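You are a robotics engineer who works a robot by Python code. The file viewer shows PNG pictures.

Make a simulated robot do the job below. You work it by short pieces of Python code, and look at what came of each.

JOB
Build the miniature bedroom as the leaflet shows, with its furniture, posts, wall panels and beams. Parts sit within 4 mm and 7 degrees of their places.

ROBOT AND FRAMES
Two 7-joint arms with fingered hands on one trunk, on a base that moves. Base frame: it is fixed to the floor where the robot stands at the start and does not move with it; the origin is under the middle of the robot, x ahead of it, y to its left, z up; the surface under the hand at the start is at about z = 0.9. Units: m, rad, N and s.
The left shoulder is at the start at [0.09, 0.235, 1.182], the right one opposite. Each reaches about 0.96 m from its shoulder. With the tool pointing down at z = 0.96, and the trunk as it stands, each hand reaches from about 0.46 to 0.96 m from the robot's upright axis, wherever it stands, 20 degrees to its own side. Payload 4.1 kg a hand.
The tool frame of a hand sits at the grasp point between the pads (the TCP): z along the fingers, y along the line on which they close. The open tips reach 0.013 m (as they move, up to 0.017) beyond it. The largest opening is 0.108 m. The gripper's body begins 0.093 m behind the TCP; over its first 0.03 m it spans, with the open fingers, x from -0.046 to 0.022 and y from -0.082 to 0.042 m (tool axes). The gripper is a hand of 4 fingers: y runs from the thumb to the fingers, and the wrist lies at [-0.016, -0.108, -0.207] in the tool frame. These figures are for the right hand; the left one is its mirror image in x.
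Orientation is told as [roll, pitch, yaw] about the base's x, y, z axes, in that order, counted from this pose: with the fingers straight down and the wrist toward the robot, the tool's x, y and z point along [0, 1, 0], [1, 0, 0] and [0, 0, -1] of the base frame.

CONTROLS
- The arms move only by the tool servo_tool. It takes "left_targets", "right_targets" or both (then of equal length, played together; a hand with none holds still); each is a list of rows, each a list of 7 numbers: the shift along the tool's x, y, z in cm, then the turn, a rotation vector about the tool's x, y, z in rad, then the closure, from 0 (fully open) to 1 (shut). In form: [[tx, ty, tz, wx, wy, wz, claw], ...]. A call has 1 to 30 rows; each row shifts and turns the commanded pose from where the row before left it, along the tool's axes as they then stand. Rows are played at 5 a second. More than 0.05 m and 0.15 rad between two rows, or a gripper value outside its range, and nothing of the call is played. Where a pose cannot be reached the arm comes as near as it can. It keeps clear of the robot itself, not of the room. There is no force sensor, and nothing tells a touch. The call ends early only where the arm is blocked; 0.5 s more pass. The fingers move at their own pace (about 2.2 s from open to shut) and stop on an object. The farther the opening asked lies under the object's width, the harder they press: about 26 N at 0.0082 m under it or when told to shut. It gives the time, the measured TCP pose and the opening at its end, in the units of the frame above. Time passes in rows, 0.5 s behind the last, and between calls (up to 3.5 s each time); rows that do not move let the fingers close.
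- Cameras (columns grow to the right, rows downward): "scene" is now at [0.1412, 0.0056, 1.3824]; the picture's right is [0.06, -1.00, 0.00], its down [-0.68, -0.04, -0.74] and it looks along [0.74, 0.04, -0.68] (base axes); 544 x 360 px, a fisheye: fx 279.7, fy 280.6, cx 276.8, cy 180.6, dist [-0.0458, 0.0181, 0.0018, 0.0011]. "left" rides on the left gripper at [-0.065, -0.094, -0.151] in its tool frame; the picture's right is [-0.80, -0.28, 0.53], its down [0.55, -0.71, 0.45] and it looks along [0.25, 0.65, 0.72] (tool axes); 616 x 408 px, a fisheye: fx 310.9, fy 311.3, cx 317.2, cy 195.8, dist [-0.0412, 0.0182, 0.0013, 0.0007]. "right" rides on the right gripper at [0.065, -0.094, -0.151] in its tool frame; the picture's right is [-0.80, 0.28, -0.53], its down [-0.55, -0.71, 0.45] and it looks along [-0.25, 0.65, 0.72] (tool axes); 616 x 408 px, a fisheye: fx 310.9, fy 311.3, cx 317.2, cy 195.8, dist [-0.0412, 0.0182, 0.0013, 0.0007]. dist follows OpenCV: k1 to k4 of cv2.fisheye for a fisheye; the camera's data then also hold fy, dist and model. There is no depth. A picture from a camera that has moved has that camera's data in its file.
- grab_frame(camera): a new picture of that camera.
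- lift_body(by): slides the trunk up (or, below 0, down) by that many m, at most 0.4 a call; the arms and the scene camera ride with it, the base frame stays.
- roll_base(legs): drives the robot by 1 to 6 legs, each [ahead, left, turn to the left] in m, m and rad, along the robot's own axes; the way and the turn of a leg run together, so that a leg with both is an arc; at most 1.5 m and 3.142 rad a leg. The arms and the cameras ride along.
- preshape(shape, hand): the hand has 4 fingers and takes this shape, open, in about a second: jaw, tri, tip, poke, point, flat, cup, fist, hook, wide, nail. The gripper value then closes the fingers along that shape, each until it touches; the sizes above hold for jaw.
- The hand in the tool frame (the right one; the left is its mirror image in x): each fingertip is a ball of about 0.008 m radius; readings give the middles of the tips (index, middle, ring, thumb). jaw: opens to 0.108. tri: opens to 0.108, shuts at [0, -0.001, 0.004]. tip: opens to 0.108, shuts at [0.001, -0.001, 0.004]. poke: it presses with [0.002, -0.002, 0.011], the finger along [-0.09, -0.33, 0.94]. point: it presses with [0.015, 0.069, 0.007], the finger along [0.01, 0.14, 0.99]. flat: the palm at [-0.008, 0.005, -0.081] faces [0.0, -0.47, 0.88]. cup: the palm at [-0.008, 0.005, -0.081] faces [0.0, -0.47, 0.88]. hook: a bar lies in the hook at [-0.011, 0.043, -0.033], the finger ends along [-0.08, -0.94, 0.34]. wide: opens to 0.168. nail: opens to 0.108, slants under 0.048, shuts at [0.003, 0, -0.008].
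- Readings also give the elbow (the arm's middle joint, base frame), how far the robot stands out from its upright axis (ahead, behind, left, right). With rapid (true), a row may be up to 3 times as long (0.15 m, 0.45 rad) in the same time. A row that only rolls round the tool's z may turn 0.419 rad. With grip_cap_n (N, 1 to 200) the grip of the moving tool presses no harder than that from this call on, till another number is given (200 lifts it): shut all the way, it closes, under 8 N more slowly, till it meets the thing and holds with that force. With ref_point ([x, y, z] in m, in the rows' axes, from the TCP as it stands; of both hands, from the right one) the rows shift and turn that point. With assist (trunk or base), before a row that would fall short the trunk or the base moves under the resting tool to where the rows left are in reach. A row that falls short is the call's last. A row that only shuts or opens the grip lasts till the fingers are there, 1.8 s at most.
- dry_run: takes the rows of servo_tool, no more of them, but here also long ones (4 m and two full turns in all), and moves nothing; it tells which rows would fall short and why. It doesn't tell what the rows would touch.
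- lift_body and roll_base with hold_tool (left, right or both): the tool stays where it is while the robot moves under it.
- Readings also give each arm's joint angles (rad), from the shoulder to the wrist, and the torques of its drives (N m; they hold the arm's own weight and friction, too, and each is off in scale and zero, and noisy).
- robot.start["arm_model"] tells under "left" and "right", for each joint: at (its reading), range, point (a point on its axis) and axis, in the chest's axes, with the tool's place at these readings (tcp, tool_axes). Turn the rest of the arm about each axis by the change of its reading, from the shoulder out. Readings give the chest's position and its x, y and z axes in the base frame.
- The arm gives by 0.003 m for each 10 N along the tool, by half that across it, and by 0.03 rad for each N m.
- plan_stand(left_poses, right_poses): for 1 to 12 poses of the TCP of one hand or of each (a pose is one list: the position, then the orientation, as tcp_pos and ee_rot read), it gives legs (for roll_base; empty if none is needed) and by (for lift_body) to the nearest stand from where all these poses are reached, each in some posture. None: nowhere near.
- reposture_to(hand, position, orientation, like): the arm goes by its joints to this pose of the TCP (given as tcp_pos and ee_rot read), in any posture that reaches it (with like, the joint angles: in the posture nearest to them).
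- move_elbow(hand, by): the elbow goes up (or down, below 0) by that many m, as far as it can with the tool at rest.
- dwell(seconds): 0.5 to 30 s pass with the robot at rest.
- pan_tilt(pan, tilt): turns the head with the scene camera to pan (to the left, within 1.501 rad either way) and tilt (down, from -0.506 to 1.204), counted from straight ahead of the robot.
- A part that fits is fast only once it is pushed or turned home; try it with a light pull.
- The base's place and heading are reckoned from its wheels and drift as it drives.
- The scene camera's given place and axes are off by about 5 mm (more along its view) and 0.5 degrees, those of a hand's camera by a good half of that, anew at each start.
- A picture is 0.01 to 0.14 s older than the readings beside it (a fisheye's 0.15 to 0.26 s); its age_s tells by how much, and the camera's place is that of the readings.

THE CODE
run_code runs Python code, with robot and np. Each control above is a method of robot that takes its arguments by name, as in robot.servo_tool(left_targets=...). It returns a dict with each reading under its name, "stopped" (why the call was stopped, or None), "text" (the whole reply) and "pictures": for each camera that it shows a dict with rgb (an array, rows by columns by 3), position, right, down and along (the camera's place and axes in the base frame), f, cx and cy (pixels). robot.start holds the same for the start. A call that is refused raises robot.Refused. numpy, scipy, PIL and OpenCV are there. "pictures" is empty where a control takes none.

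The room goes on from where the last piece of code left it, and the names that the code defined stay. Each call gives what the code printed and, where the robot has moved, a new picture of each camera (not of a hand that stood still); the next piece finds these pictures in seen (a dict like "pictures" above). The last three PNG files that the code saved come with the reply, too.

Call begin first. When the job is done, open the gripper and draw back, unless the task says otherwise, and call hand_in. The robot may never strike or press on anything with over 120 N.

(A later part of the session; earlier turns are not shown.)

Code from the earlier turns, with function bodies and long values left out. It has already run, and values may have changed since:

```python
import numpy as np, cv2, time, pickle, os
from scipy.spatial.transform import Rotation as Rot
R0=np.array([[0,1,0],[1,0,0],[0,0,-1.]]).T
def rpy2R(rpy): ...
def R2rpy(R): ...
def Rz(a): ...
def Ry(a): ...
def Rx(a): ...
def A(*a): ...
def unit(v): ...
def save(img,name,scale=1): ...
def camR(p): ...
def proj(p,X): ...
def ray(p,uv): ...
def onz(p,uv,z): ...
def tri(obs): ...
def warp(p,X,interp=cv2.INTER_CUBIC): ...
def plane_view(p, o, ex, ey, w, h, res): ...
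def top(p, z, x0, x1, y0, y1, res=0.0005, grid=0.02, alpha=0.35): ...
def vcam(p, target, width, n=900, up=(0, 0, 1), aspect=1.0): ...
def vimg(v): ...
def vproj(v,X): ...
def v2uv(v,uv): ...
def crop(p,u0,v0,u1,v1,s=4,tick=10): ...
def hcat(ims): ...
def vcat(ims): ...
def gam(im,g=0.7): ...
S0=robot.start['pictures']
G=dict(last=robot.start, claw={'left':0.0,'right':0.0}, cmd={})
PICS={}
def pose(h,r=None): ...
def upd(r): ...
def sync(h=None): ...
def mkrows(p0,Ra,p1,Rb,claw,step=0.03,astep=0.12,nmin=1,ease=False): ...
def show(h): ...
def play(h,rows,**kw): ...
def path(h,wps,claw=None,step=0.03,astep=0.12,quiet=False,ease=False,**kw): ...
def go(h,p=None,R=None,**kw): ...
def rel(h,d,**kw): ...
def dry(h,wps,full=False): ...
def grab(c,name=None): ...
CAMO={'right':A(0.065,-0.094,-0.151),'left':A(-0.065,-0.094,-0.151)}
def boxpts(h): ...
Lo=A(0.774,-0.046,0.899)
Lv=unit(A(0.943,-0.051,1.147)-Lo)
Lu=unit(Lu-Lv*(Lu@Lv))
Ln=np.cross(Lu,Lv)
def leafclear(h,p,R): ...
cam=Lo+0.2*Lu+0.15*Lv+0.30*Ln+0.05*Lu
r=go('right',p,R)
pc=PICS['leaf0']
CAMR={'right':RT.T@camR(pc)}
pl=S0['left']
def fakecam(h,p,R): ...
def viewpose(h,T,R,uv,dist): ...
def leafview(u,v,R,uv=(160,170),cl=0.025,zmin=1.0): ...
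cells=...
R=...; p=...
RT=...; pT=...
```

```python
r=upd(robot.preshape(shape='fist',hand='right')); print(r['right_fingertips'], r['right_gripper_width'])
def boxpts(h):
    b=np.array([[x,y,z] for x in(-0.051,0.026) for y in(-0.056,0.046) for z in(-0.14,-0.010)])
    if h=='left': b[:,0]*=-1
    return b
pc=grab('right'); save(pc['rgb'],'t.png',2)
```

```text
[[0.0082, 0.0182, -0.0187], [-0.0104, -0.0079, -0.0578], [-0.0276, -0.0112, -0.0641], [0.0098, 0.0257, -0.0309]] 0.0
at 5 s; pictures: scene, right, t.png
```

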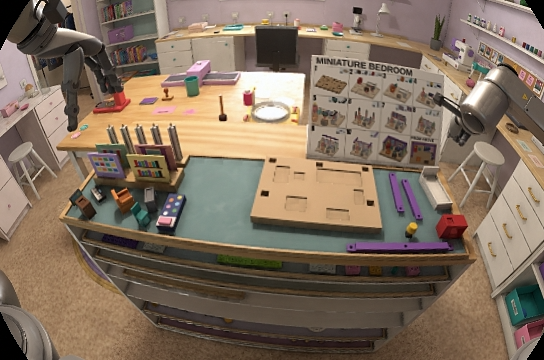

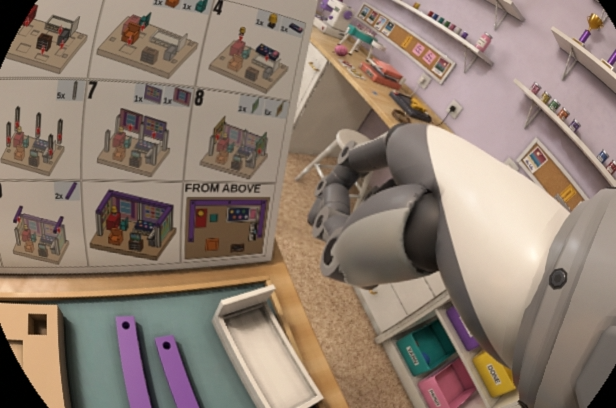

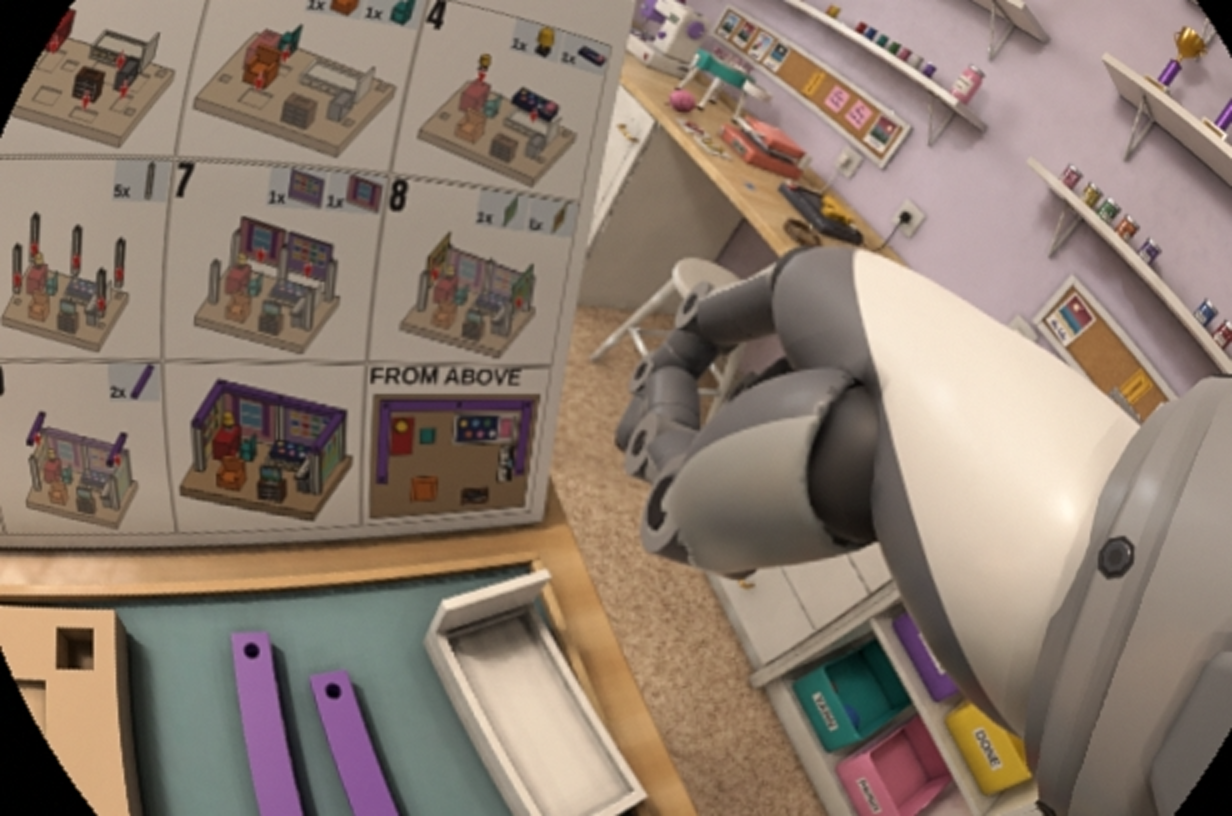

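```python
def leafshot(k,R,zmin=0.99,uv=(150,190)):
    p,d=leafview(*cells[k],R,uv=uv,cl=0.022,zmin=zmin)
    t=dry('right',[(p,R)])
    if not t.startswith('every'): print(k,t); return None
    go('right',p,R,step=0.025); print(k,d)
    pc=grab('right','cell%d'%k)
    u,v=cells[k]
    return plane_view(pc,Lo+(v+0.06)*Lv+(u-0.07)*Lu,Lu,-Lv,0.14,0.12,0.00018)
R=Ry(np.radians(-10))@rpy2R([0,0,np.radians(-55)])
rel('right',[-0.02,0,0.06])
ims=[leafshot(k,R) for k in (4,3,2,1)]
save(hcat(ims[3:1:-1]),'a.png'); save(hcat(ims[1::-1]),'b.png')
```

```text
right pos [ 0.6479 -0.3985  1.1157] rpy(deg) [ 10.  -11.5 -41.1] w 0.0000 | err mm [-2.8  1.4  1.2] deg [ 0.2 -0.2 -0. ]
right pos [ 0.8243 -0.4952  1.0845] rpy(deg) [  8.3  -5.6 -55.1] w 0.0000 | err mm [ 1.7 -0.6 -0.4] deg [0.1 0.  0.3]
4 0.17500000000000007
right pos [ 0.8249 -0.3896  1.0856] rpy(deg) [  8.2  -6.1 -55.4] w 0.0000 | err mm [-1.2  0.1  1. ] deg [-0.3 -0.2  0. ]
3 0.17500000000000007
right pos [ 0.8286 -0.2846  1.084 ] rpy(deg) [  8.2  -6.1 -55.4] w 0.0000 | err mm [-1.   0.2 -0.3] deg [-0.3 -0.2  0. ]
2 0.17500000000000007
right pos [ 0.8317 -0.1794  1.0851] rpy(deg) [  8.2  -6.1 -55.4] w 0.0000 | err mm [-1.4  0.4  1. ] deg [-0.3 -0.2  0. ]
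1 0.17500000000000007
at 14 s; pictures: scene, right, a.png, b.png
```

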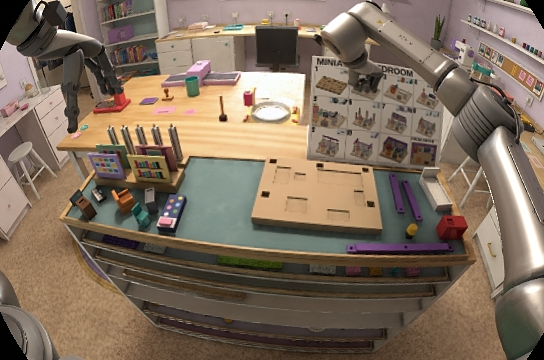

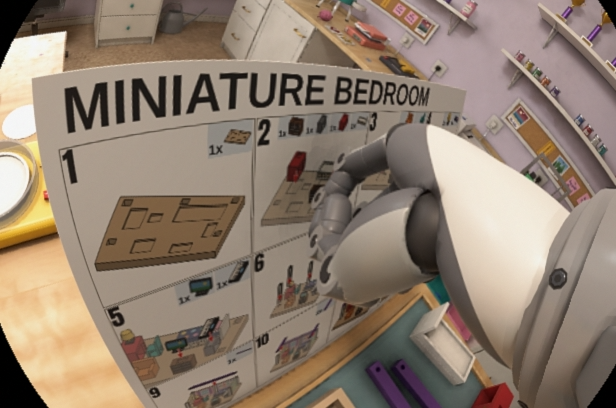

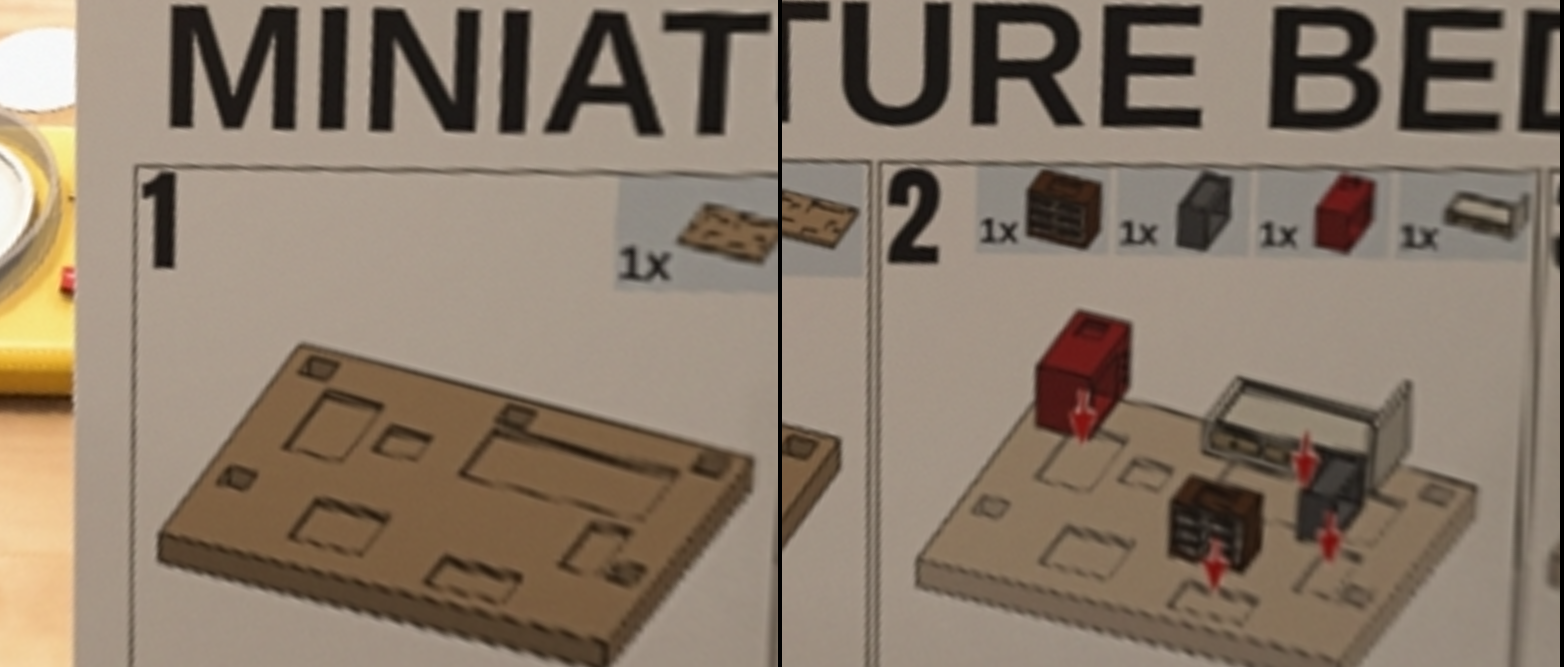

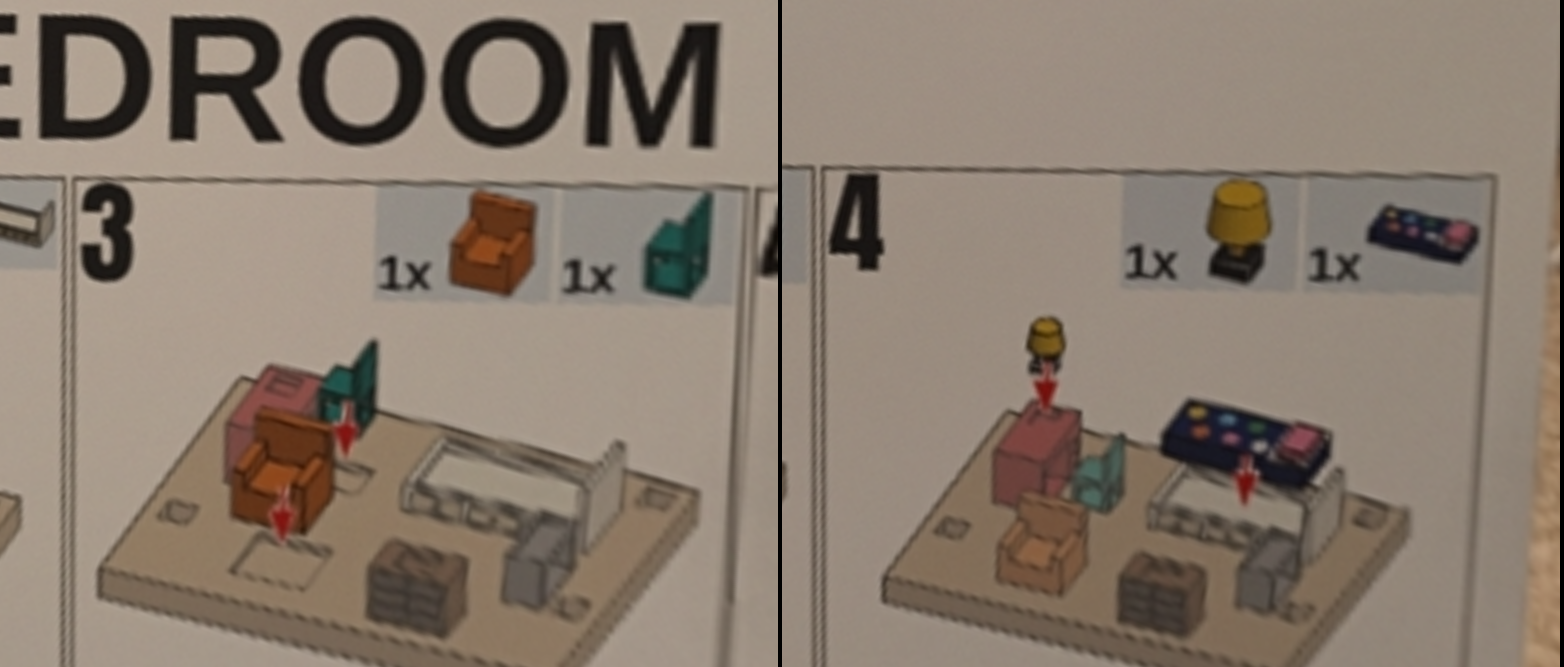

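```python
for k in (5,6,7,8): cells[k]=(cells[k][0]+0.005,0.135)
R=Ry(np.radians(-5))@rpy2R([0,0,np.radians(-55)])
rel('right',[-0.03,0,0.01])
ims=[leafshot(k,R,zmin=0.985) for k in (5,6,7,8)]
save(hcat(ims[:2]),'a.png'); save(hcat(ims[2:]),'b.png')
```

```text
right pos [ 0.803  -0.1796  1.0951] rpy(deg) [  8.3  -6.1 -55.4] w 0.0000 | err mm [-0.1  0.2  1. ] deg [-0.3 -0.3  0. ]
right pos [ 0.7773 -0.1831  1.0101] rpy(deg) [  4.4  -2.8 -55. ] w 0.0000 | err mm [1.2 0.1 2.4] deg [ 0.2 -0.2  0.1]
5 0.17500000000000007
right pos [ 0.7702 -0.289   1.0084] rpy(deg) [  4.2  -2.6 -55. ] w 0.0000 | err mm [-2.4 -0.9  0.4] deg [0.3 0.  0.1]
6 0.17500000000000007
right pos [ 0.7648 -0.3933  1.007 ] rpy(deg) [  4.3  -2.8 -55.1] w 0.0000 | err mm [-4.3 -0.3 -1.2] deg [ 0.2 -0.1  0.1]
7 0.17500000000000007
right pos [ 0.764  -0.4983  1.0077] rpy(deg) [  4.3  -2.6 -55.1] w 0.0000 | err mm [-1.6 -0.3 -0.8] deg [ 0.3 -0.   0.1]
8 0.17500000000000007
at 20 s; pictures: scene, right, a.png, b.png
```

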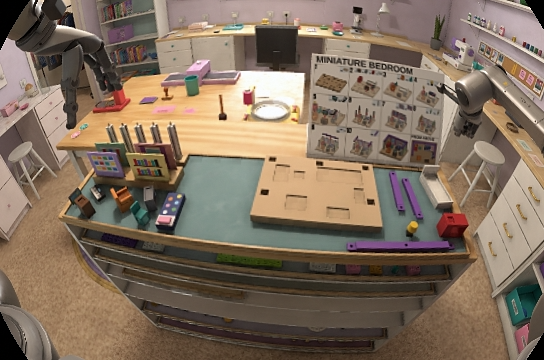

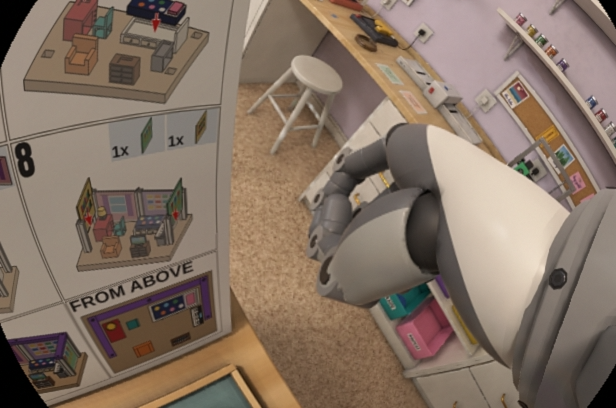

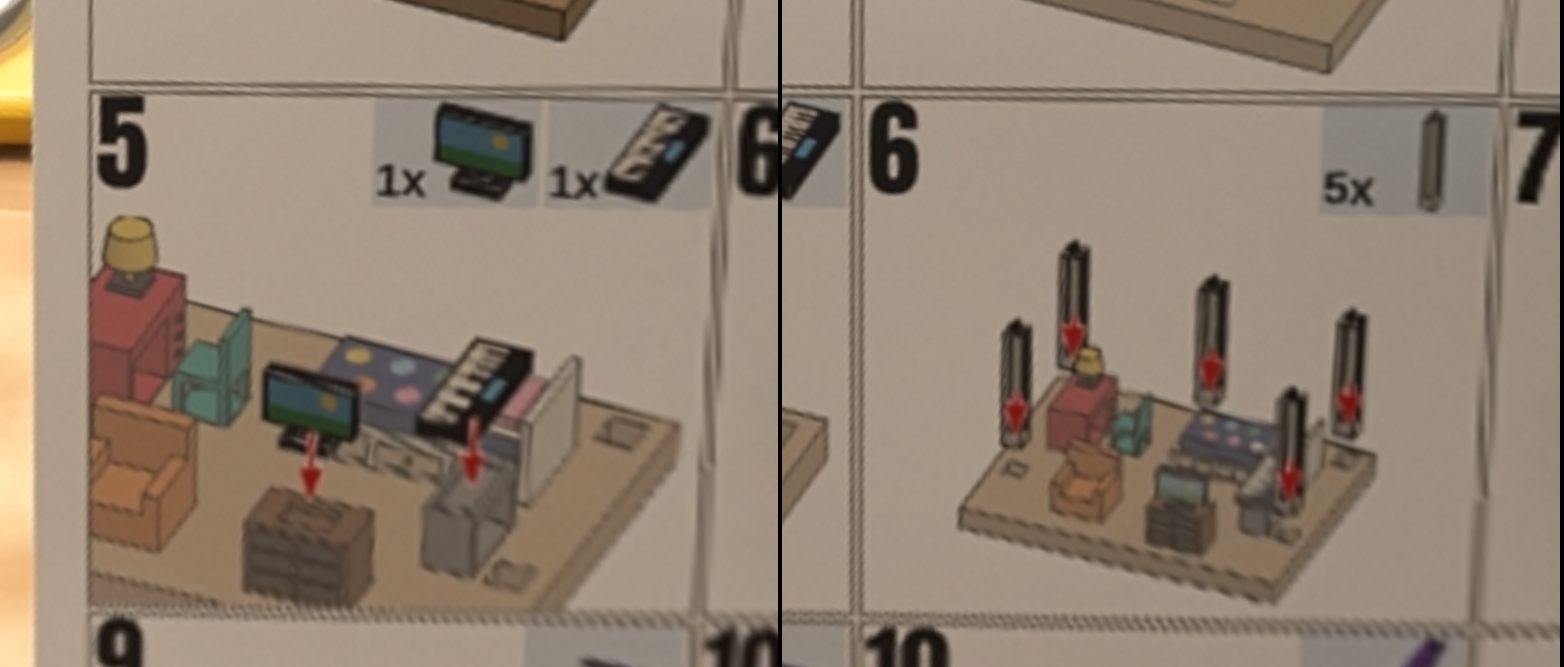

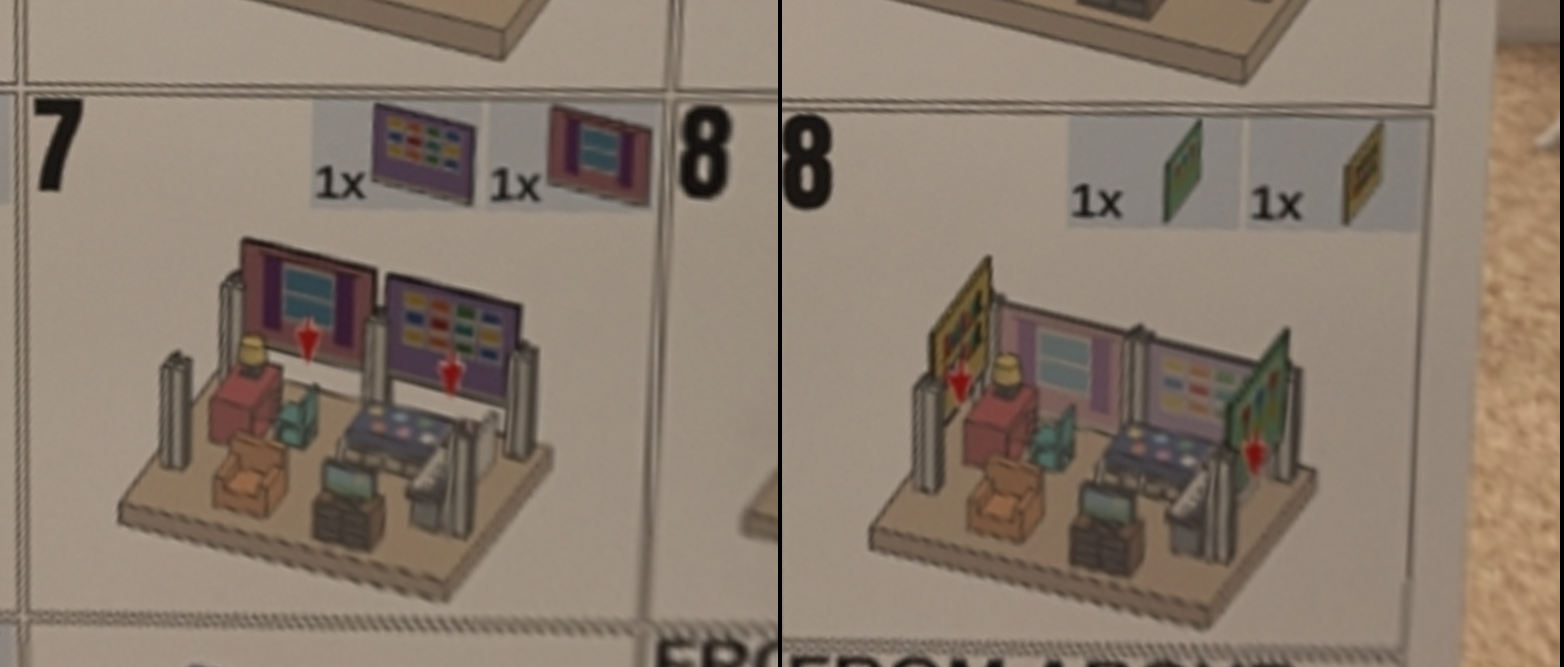

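```python
for k in (9,10,11,12): cells[k]=(cells[k][0]+0.005,0.05)
R=Ry(np.radians(5))@rpy2R([0,0,np.radians(-55)])
rel('right',[-0.03,0,0.01])
ims=[leafshot(k,R,zmin=0.985,uv=(150,230)) for k in (12,11,10,9)]
save(hcat(ims[3:1:-1]),'a.png'); save(hcat([gam(i) for i in ims[1::-1]]),'b.png')
```

```text
right pos [ 0.7357 -0.4977  1.0176] rpy(deg) [  4.3  -2.8 -55.1] w 0.0000 | err mm [ 0.1  0.3 -0.9] deg [ 0.2 -0.1  0.1]
right pos [ 0.731  -0.4976  0.9812] rpy(deg) [ -3.8   3.1 -55.1] w 0.0000 | err mm [-1.1  0.4 -0.7] deg [ 0.4 -0.1  0. ]
12 0.2000000000000001
right pos [ 0.7343 -0.3909  0.9805] rpy(deg) [ -3.9   2.9 -55.1] w 0.0000 | err mm [-1.3  2.2 -1.1] deg [ 0.1 -0.2  0. ]
11 0.2000000000000001
right pos [ 0.7372 -0.2858  0.9812] rpy(deg) [ -4.    2.8 -55.1] w 0.0000 | err mm [-1.9  2.4 -0.2] deg [-0.  -0.1  0. ]
10 0.2000000000000001
right pos [ 0.7417 -0.1809  0.9816] rpy(deg) [ -4.1   2.7 -55.1] w 0.0000 | err mm [-0.9  2.3  0.5] deg [-0.2 -0.1 -0. ]
9 0.2000000000000001
at 28 s; pictures: scene, right, a.png, b.png
```

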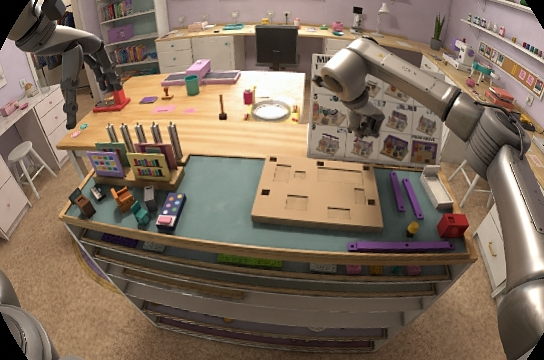

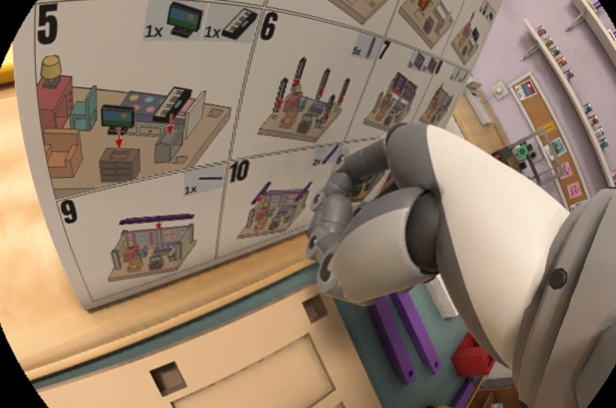

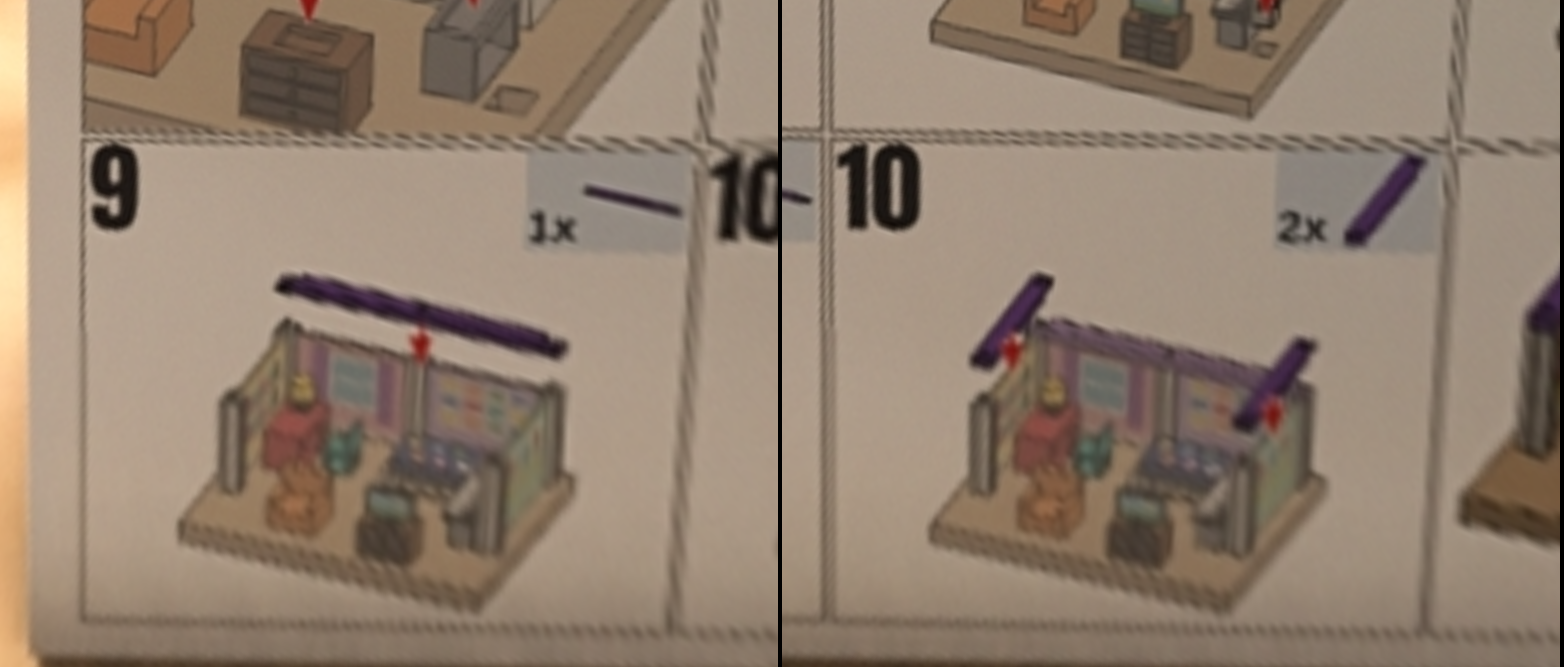

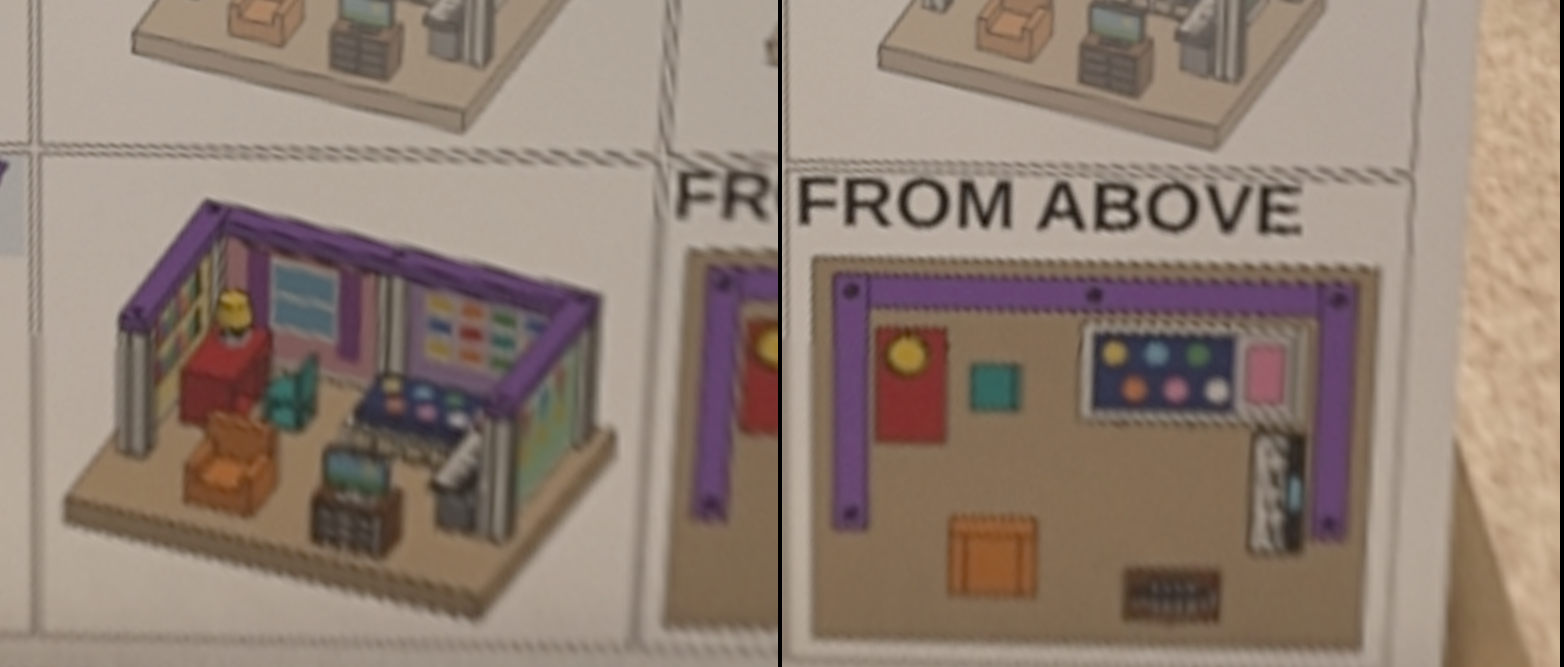

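```python
for k,pc in PICS.items():
    pT,RT=pc['tcp']; Rc=camR(pc)
    print(k, np.round(RT.T@(pc['position']-pT)*1000,1), np.round(np.degrees(Rot.from_matrix(CAMR['right'].T@RT.T@Rc).as_rotvec()),2))
go('right',[0.66,-0.18,1.08])
for i in range(4):
    r=upd(robot.dwell(seconds=0.5)); pc=grab('right')
    print(r['right_tcp_pos'],r['right_ee_rot'],pc['position'],pc['along'],r['right_joint angles'],r['chest position'],r['right_joint torques'])
print(G['cmd']['right'][0]+G['cmd']['right'][1]@CAMO['right'])
```

```text
leaf0 [  63.3  -93.4 -152.4] [-0.  0.  0.]
cell4 [  65.2  -95.8 -153.6] [-0.19  0.19  0.13]
cell3 [  63.1  -94.4 -152.2] [-0.08 -0.16  0.15]
cell2 [  65.5  -94.  -151.7] [-0.08 -0.14  0.09]
cell1 [  61.7  -93.7 -151.3] [-0.12 -0.14  0.21]
cell5 [  63.1  -94.9 -151.8] [-0.09  0.17  0.04]
cell6 [  63.6  -94.3 -151.6] [0.   0.08 0.13]
cell7 [  65.   -94.5 -152.6] [-0.06  0.    0.04]
cell8 [  64.   -95.  -152.8] [0.06 0.09 0.07]
cell12 [  64.4  -94.5 -152.2] [-0.15  0.08  0.07]
cell11 [  63.6  -94.4 -152.5] [-0.03  0.04  0.06]
cell10 [  62.4  -93.9 -152.6] [-0.14 -0.03  0.1 ]
cell9 [  62.7  -94.8 -152.2] [-0.14  0.03  0.02]
right pos [ 0.6568 -0.1776  1.0818] rpy(deg) [ -4.    2.8 -55.1] w 0.0000 | err mm [-3.2  2.4  1.8] deg [ 0.  -0.1  0. ]
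[0.6571, -0.1776, 1.0816] [-0.071, 0.049, -0.961] [ 0.6678 -0.0647  1.2326] [ 0.1063 -0.6764 -0.7288] [1.815, 0.878, -1.494, 1.459, -1.765, 1.792, -1.333] [0.0044, 0.001, 1.1635] [22.71, 7.34, 8.16, -3.84, 0.02, 0.27, 0.3]
[0.6572, -0.1776, 1.0816] [-0.07, 0.049, -0.961] [ 0.6679 -0.0647  1.2326] [ 0.1063 -0.6764 -0.7288] [1.815, 0.878, -1.494, 1.459, -1.765, 1.792, -1.333] [0.0044, 0.0009, 1.1635] [22.78, 7.47, 8.41, -4.12, 0.03, 0.28, 0.32]
[0.6572, -0.1776, 1.0816] [-0.07, 0.049, -0.961] [ 0.6679 -0.0647  1.2326] [ 0.1063 -0.6763 -0.7289] [1.815, 0.878, -1.494, 1.459, -1.765, 1.792, -1.333] [0.0044, 0.0009, 1.1635] [23.16, 7.44, 8.04, -4.05, 0.05, 0.26, 0.26]
[0.6572, -0.1776, 1.0816] [-0.07, 0.049, -0.961] [ 0.6678 -0.0647  1.2326] [ 0.1063 -0.6763 -0.7289] [1.815, 0.878, -1.494, 1.459, -1.765, 1.792, -1.333] [0.0044, 0.0009, 1.1635] [22.73, 7.14, 8.26, -3.83, 0.07, 0.28, 0.29]
[ 0.6725 -0.0657  1.2305]
at 32 s; pictures: scene, right
```

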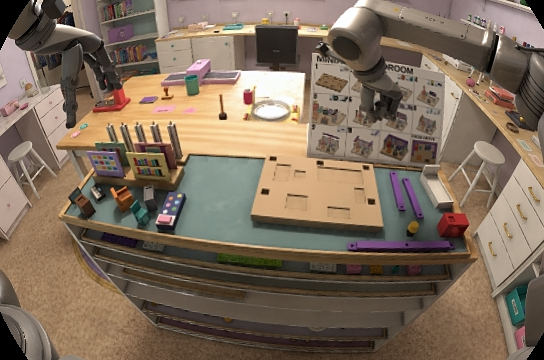

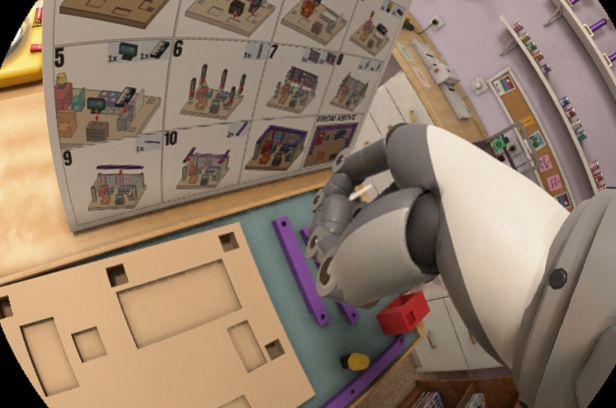

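```python
def D(a): return np.radians(a)
def Rdown(yaw,pitch=0,roll=0):
    # yaw about vertical; pitch/roll about the hand's own horizontal axes (as they are at yaw 0)
    return Rz(D(yaw))@Ry(D(pitch))@Rx(D(roll))@R0
def survey(h,T,R,name,uv=None,zmin=1.0,dmin=0.15,check=True):
    if uv is None: uv=(170,220) if h=='right' else (450,220)
    for d in np.arange(dmin,0.5,0.005):
        p=viewpose(h,T,R,uv,d); a,b=leafclear(h,p,R)
        if a>0.03 and b>zmin: break
    t=dry(h,[(p,R)])
    if not t.startswith('every'): print(name,p,t); return None
    go(h,p,R,step=0.03,quiet=True); upd(robot.dwell(seconds=0.5)); print(name,np.round(p,3),round(d,3))
    return grab(h,name)
ims=[]
for i,(T,yaw,pit) in enumerate([((0.62,-0.07,0.922),-55,15),((0.62,-0.07,0.922),-20,20),((0.62,-0.07,0.922),20,15),((0.62,-0.07,0.922),60,15),((0.62,-0.07,0.922),90,10),((0.62,-0.30,0.91),60,15)]):
    pc=survey('right',T,Rdown(yaw,pit),'pl%d'%i,zmin=1.0)
    if pc: ims.append(pc['rgb'])
save(vcat([hcat(ims[i:i+3]) for i in range(0,len(ims),3)]),'a.png')
```

```text
pl0 [ 0.553 -0.135  1.003] 0.255
pl1 [ 0.609 -0.165  1.011] 0.265
pl2 [ 0.666 -0.151  1.003] 0.255
pl3 [ 0.7074 -0.1026  1.0028] right hand would fall short: row 1 (row 1: joint 7 at its end (1 is at the shoulder); short by 0.041 m and 0.436 rad; another posture of the arm reaches the last pose; with assist the robot looks for a place from which the rows are in reach)
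right fingertips at the last pose, as now bent (base frame): [[0.707, -0.084, 1.016], [0.719, -0.099, 1.065], [0.733, -0.109, 1.07], [0.712, -0.073, 1.028]]
pl4 [ 0.7115 -0.0605  0.999 ] right hand would fall short: row 1 (row 1: joint 7 at its end (1 is at the shoulder); short by 0.079 m and 0.942 rad; another posture of the arm reaches the last pose; with assist the robot looks for a place from which the rows are in reach)
right fingertips at the last pose, as now bent (base frame): [[0.702, -0.045, 1.014], [0.72, -0.056, 1.062], [0.737, -0.058, 1.067], [0.701, -0.034, 1.026]]
pl5 [ 0.7077 -0.3353  1.0055] right hand would fall short: row 1 (row 1: joint 7 at its end (1 is at the shoulder); short by 0.14 m and 0.524 rad; another posture of the arm reaches the last pose; with assist the robot looks for a place from which the rows are in reach)
right fingertips at the last pose, as now bent (base frame): [[0.708, -0.317, 1.019], [0.72, -0.332, 1.067], [0.734, -0.342, 1.073], [0.713, -0.306, 1.03]]
at 38 s; pictures: scene, right, a.png
```

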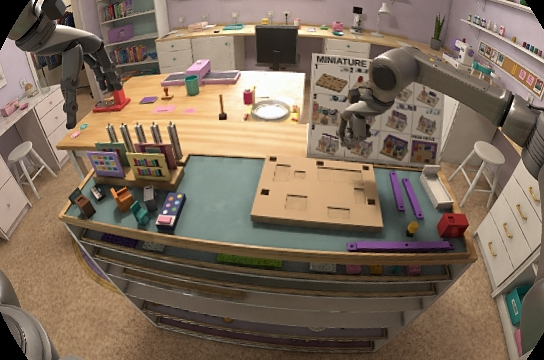

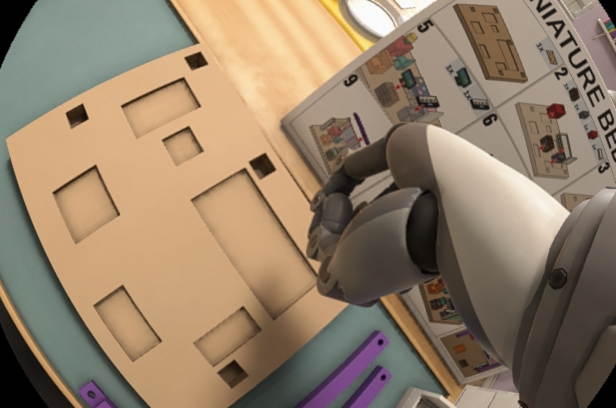

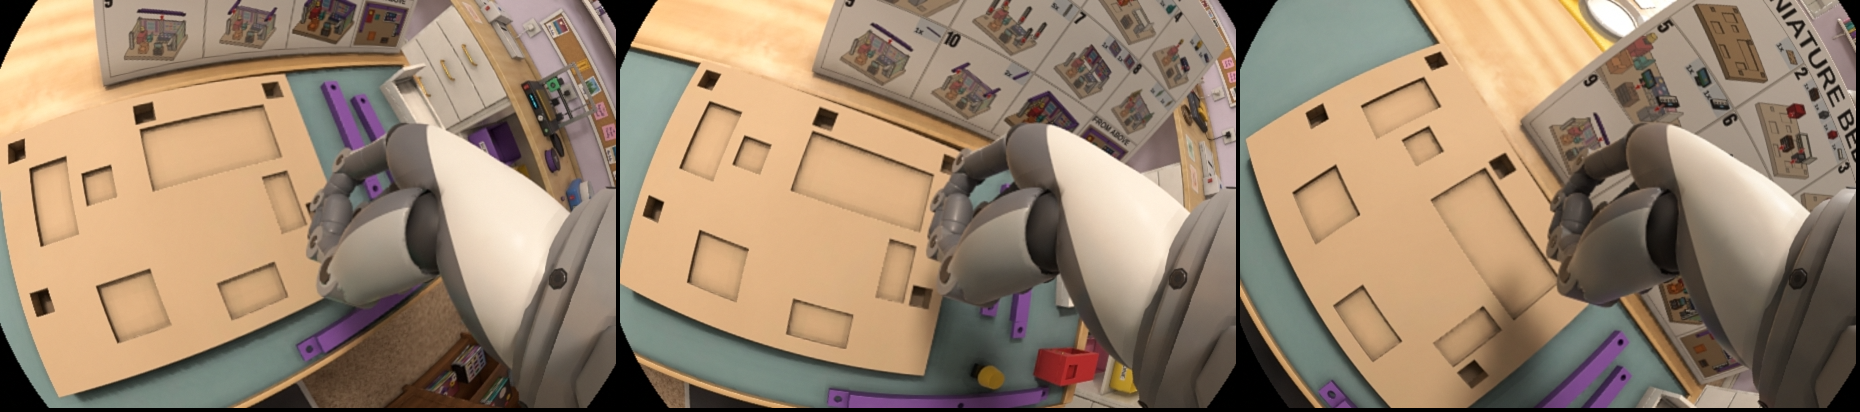

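```python
ims=[]
for i,(T,yaw,pit) in enumerate([((0.60,-0.32,0.91),20,10),((0.55,-0.33,0.91),-20,0),((0.58,-0.33,0.91),-60,0),((0.58,-0.35,0.91),-100,0),((0.58,-0.35,0.91),-140,0),((0.62,-0.1,0.92),-140,0),((0.62,-0.07,0.92),-100,0)]):
    pc=survey('right',T,Rdown(yaw,pit),'pr%d'%i,zmin=1.01)
    if pc: ims.append(pc['rgb'])
    print(G['last']['right_joint angles'])
save(vcat([hcat(ims[i:i+2]) for i in range(0,min(4,len(ims)),2)]),'a.png',1.3)
if len(ims)>4: save(vcat([hcat(ims[i:i+2]) for i in range(4,len(ims),2)]),'b.png',1.3)
```

```text
pr0 [ 0.6358 -0.4072  1.0112] right hand would fall short: row 1 (row 1: joint 7 at its end (1 is at the shoulder); short by 0.075 m and 0.035 rad; another posture of the arm reaches the last pose; with assist the robot looks for a place from which the rows are in reach)
right fingertips at the last pose, as now bent (base frame): [[0.646, -0.394, 1.026], [0.641, -0.415, 1.073], [0.645, -0.431, 1.079], [0.656, -0.389, 1.038]]
[1.51, 0.981, -1.304, 1.466, -1.604, 1.227, -2.67]
pr1 [ 0.509 -0.414  1.001] 0.265
[1.335, 1.808, -1.311, 2.138, -1.915, 1.089, -1.991]
pr2 [ 0.494 -0.368  1.001] 0.265
[1.457, 1.491, -1.316, 2.178, -1.941, 1.756, -1.129]
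pr3 [ 0.49  -0.324  1.001] 0.265
[1.702, 1.23, -1.651, 1.958, -1.581, 1.906, -0.407]
pr4 [ 0.528 -0.272  1.001] 0.265
[1.836, 1.014, -1.93, 1.59, -1.119, 1.812, 0.061]
pr5 [ 0.565 -0.026  1.002] 0.255
[1.892, 0.428, -1.906, 1.134, -0.852, 1.847, 0.185]
pr6 [ 0.53  -0.048  1.002] 0.255
[1.991, 0.499, -1.873, 1.501, -1.166, 1.756, -0.208]
at 54 s; pictures: scene, right, a.png, b.png
```

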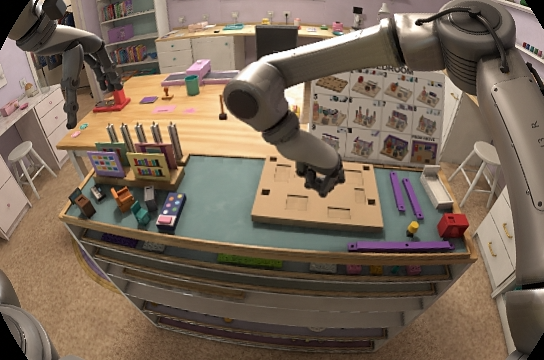

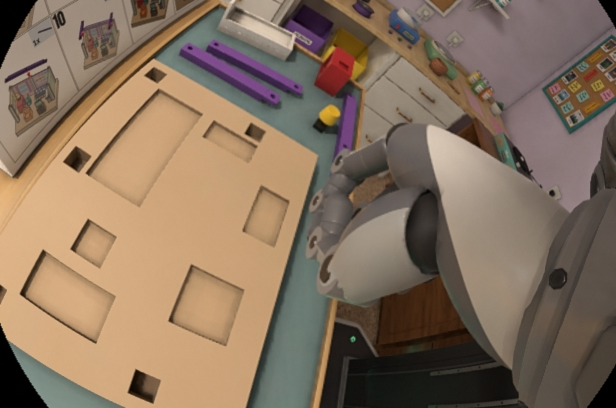

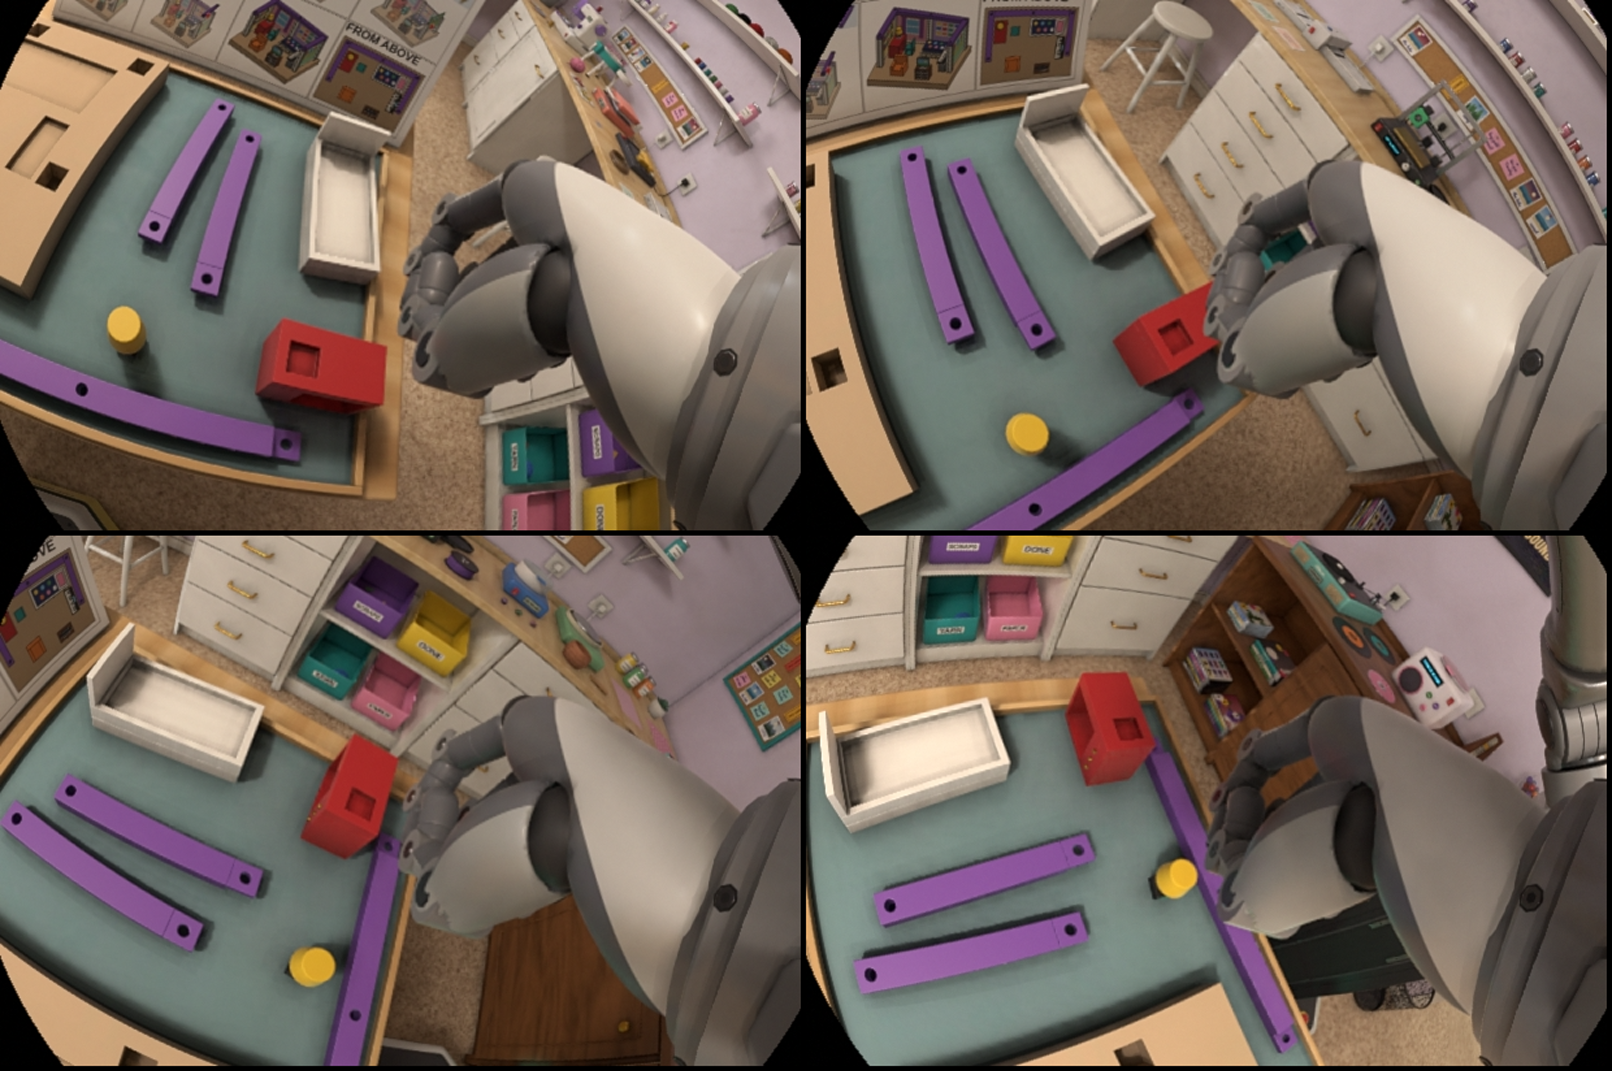

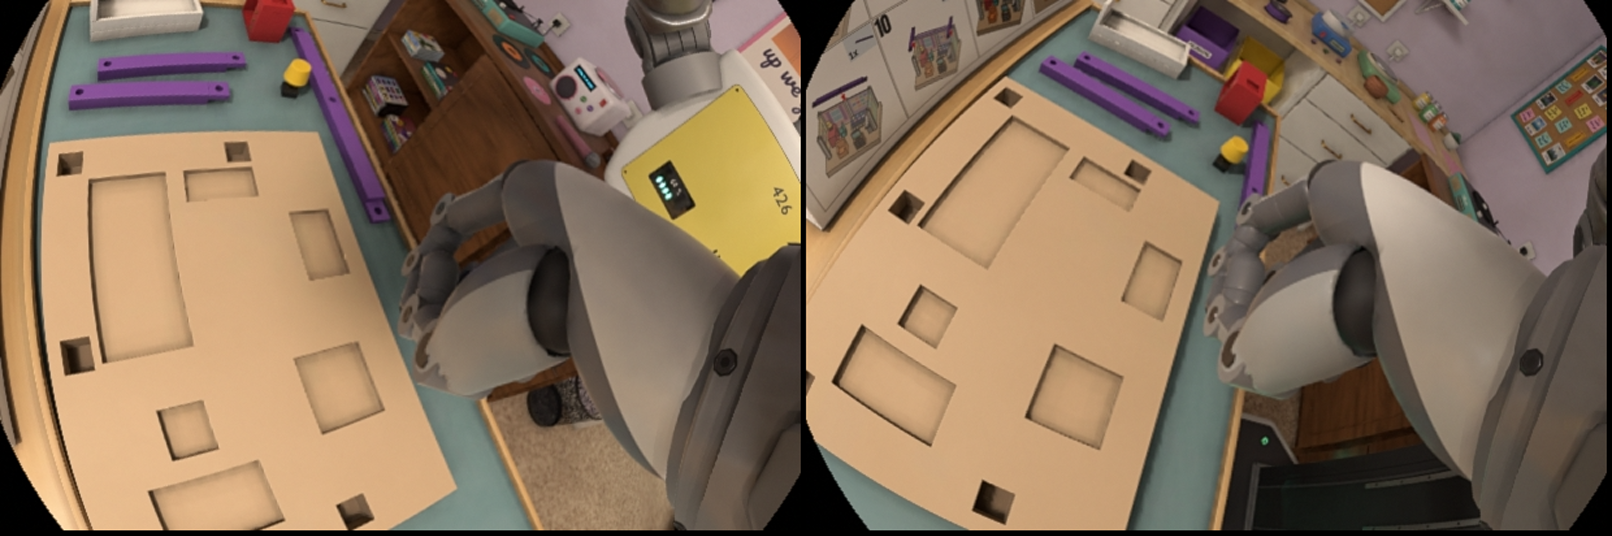

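```python
import pickle
def dump(): pickle.dump(PICS,open('pics.pkl','wb'))
dump()
save(top(PICS['pl1'],0.922,0.48,0.76,-0.24,0.11,0.00025,0.02),'a.png')
save(top(PICS['pr5'],0.922,0.48,0.76,-0.24,0.11,0.00025,0.02),'b.png')
```

```text
at 54 s; pictures: a.png, b.png
```

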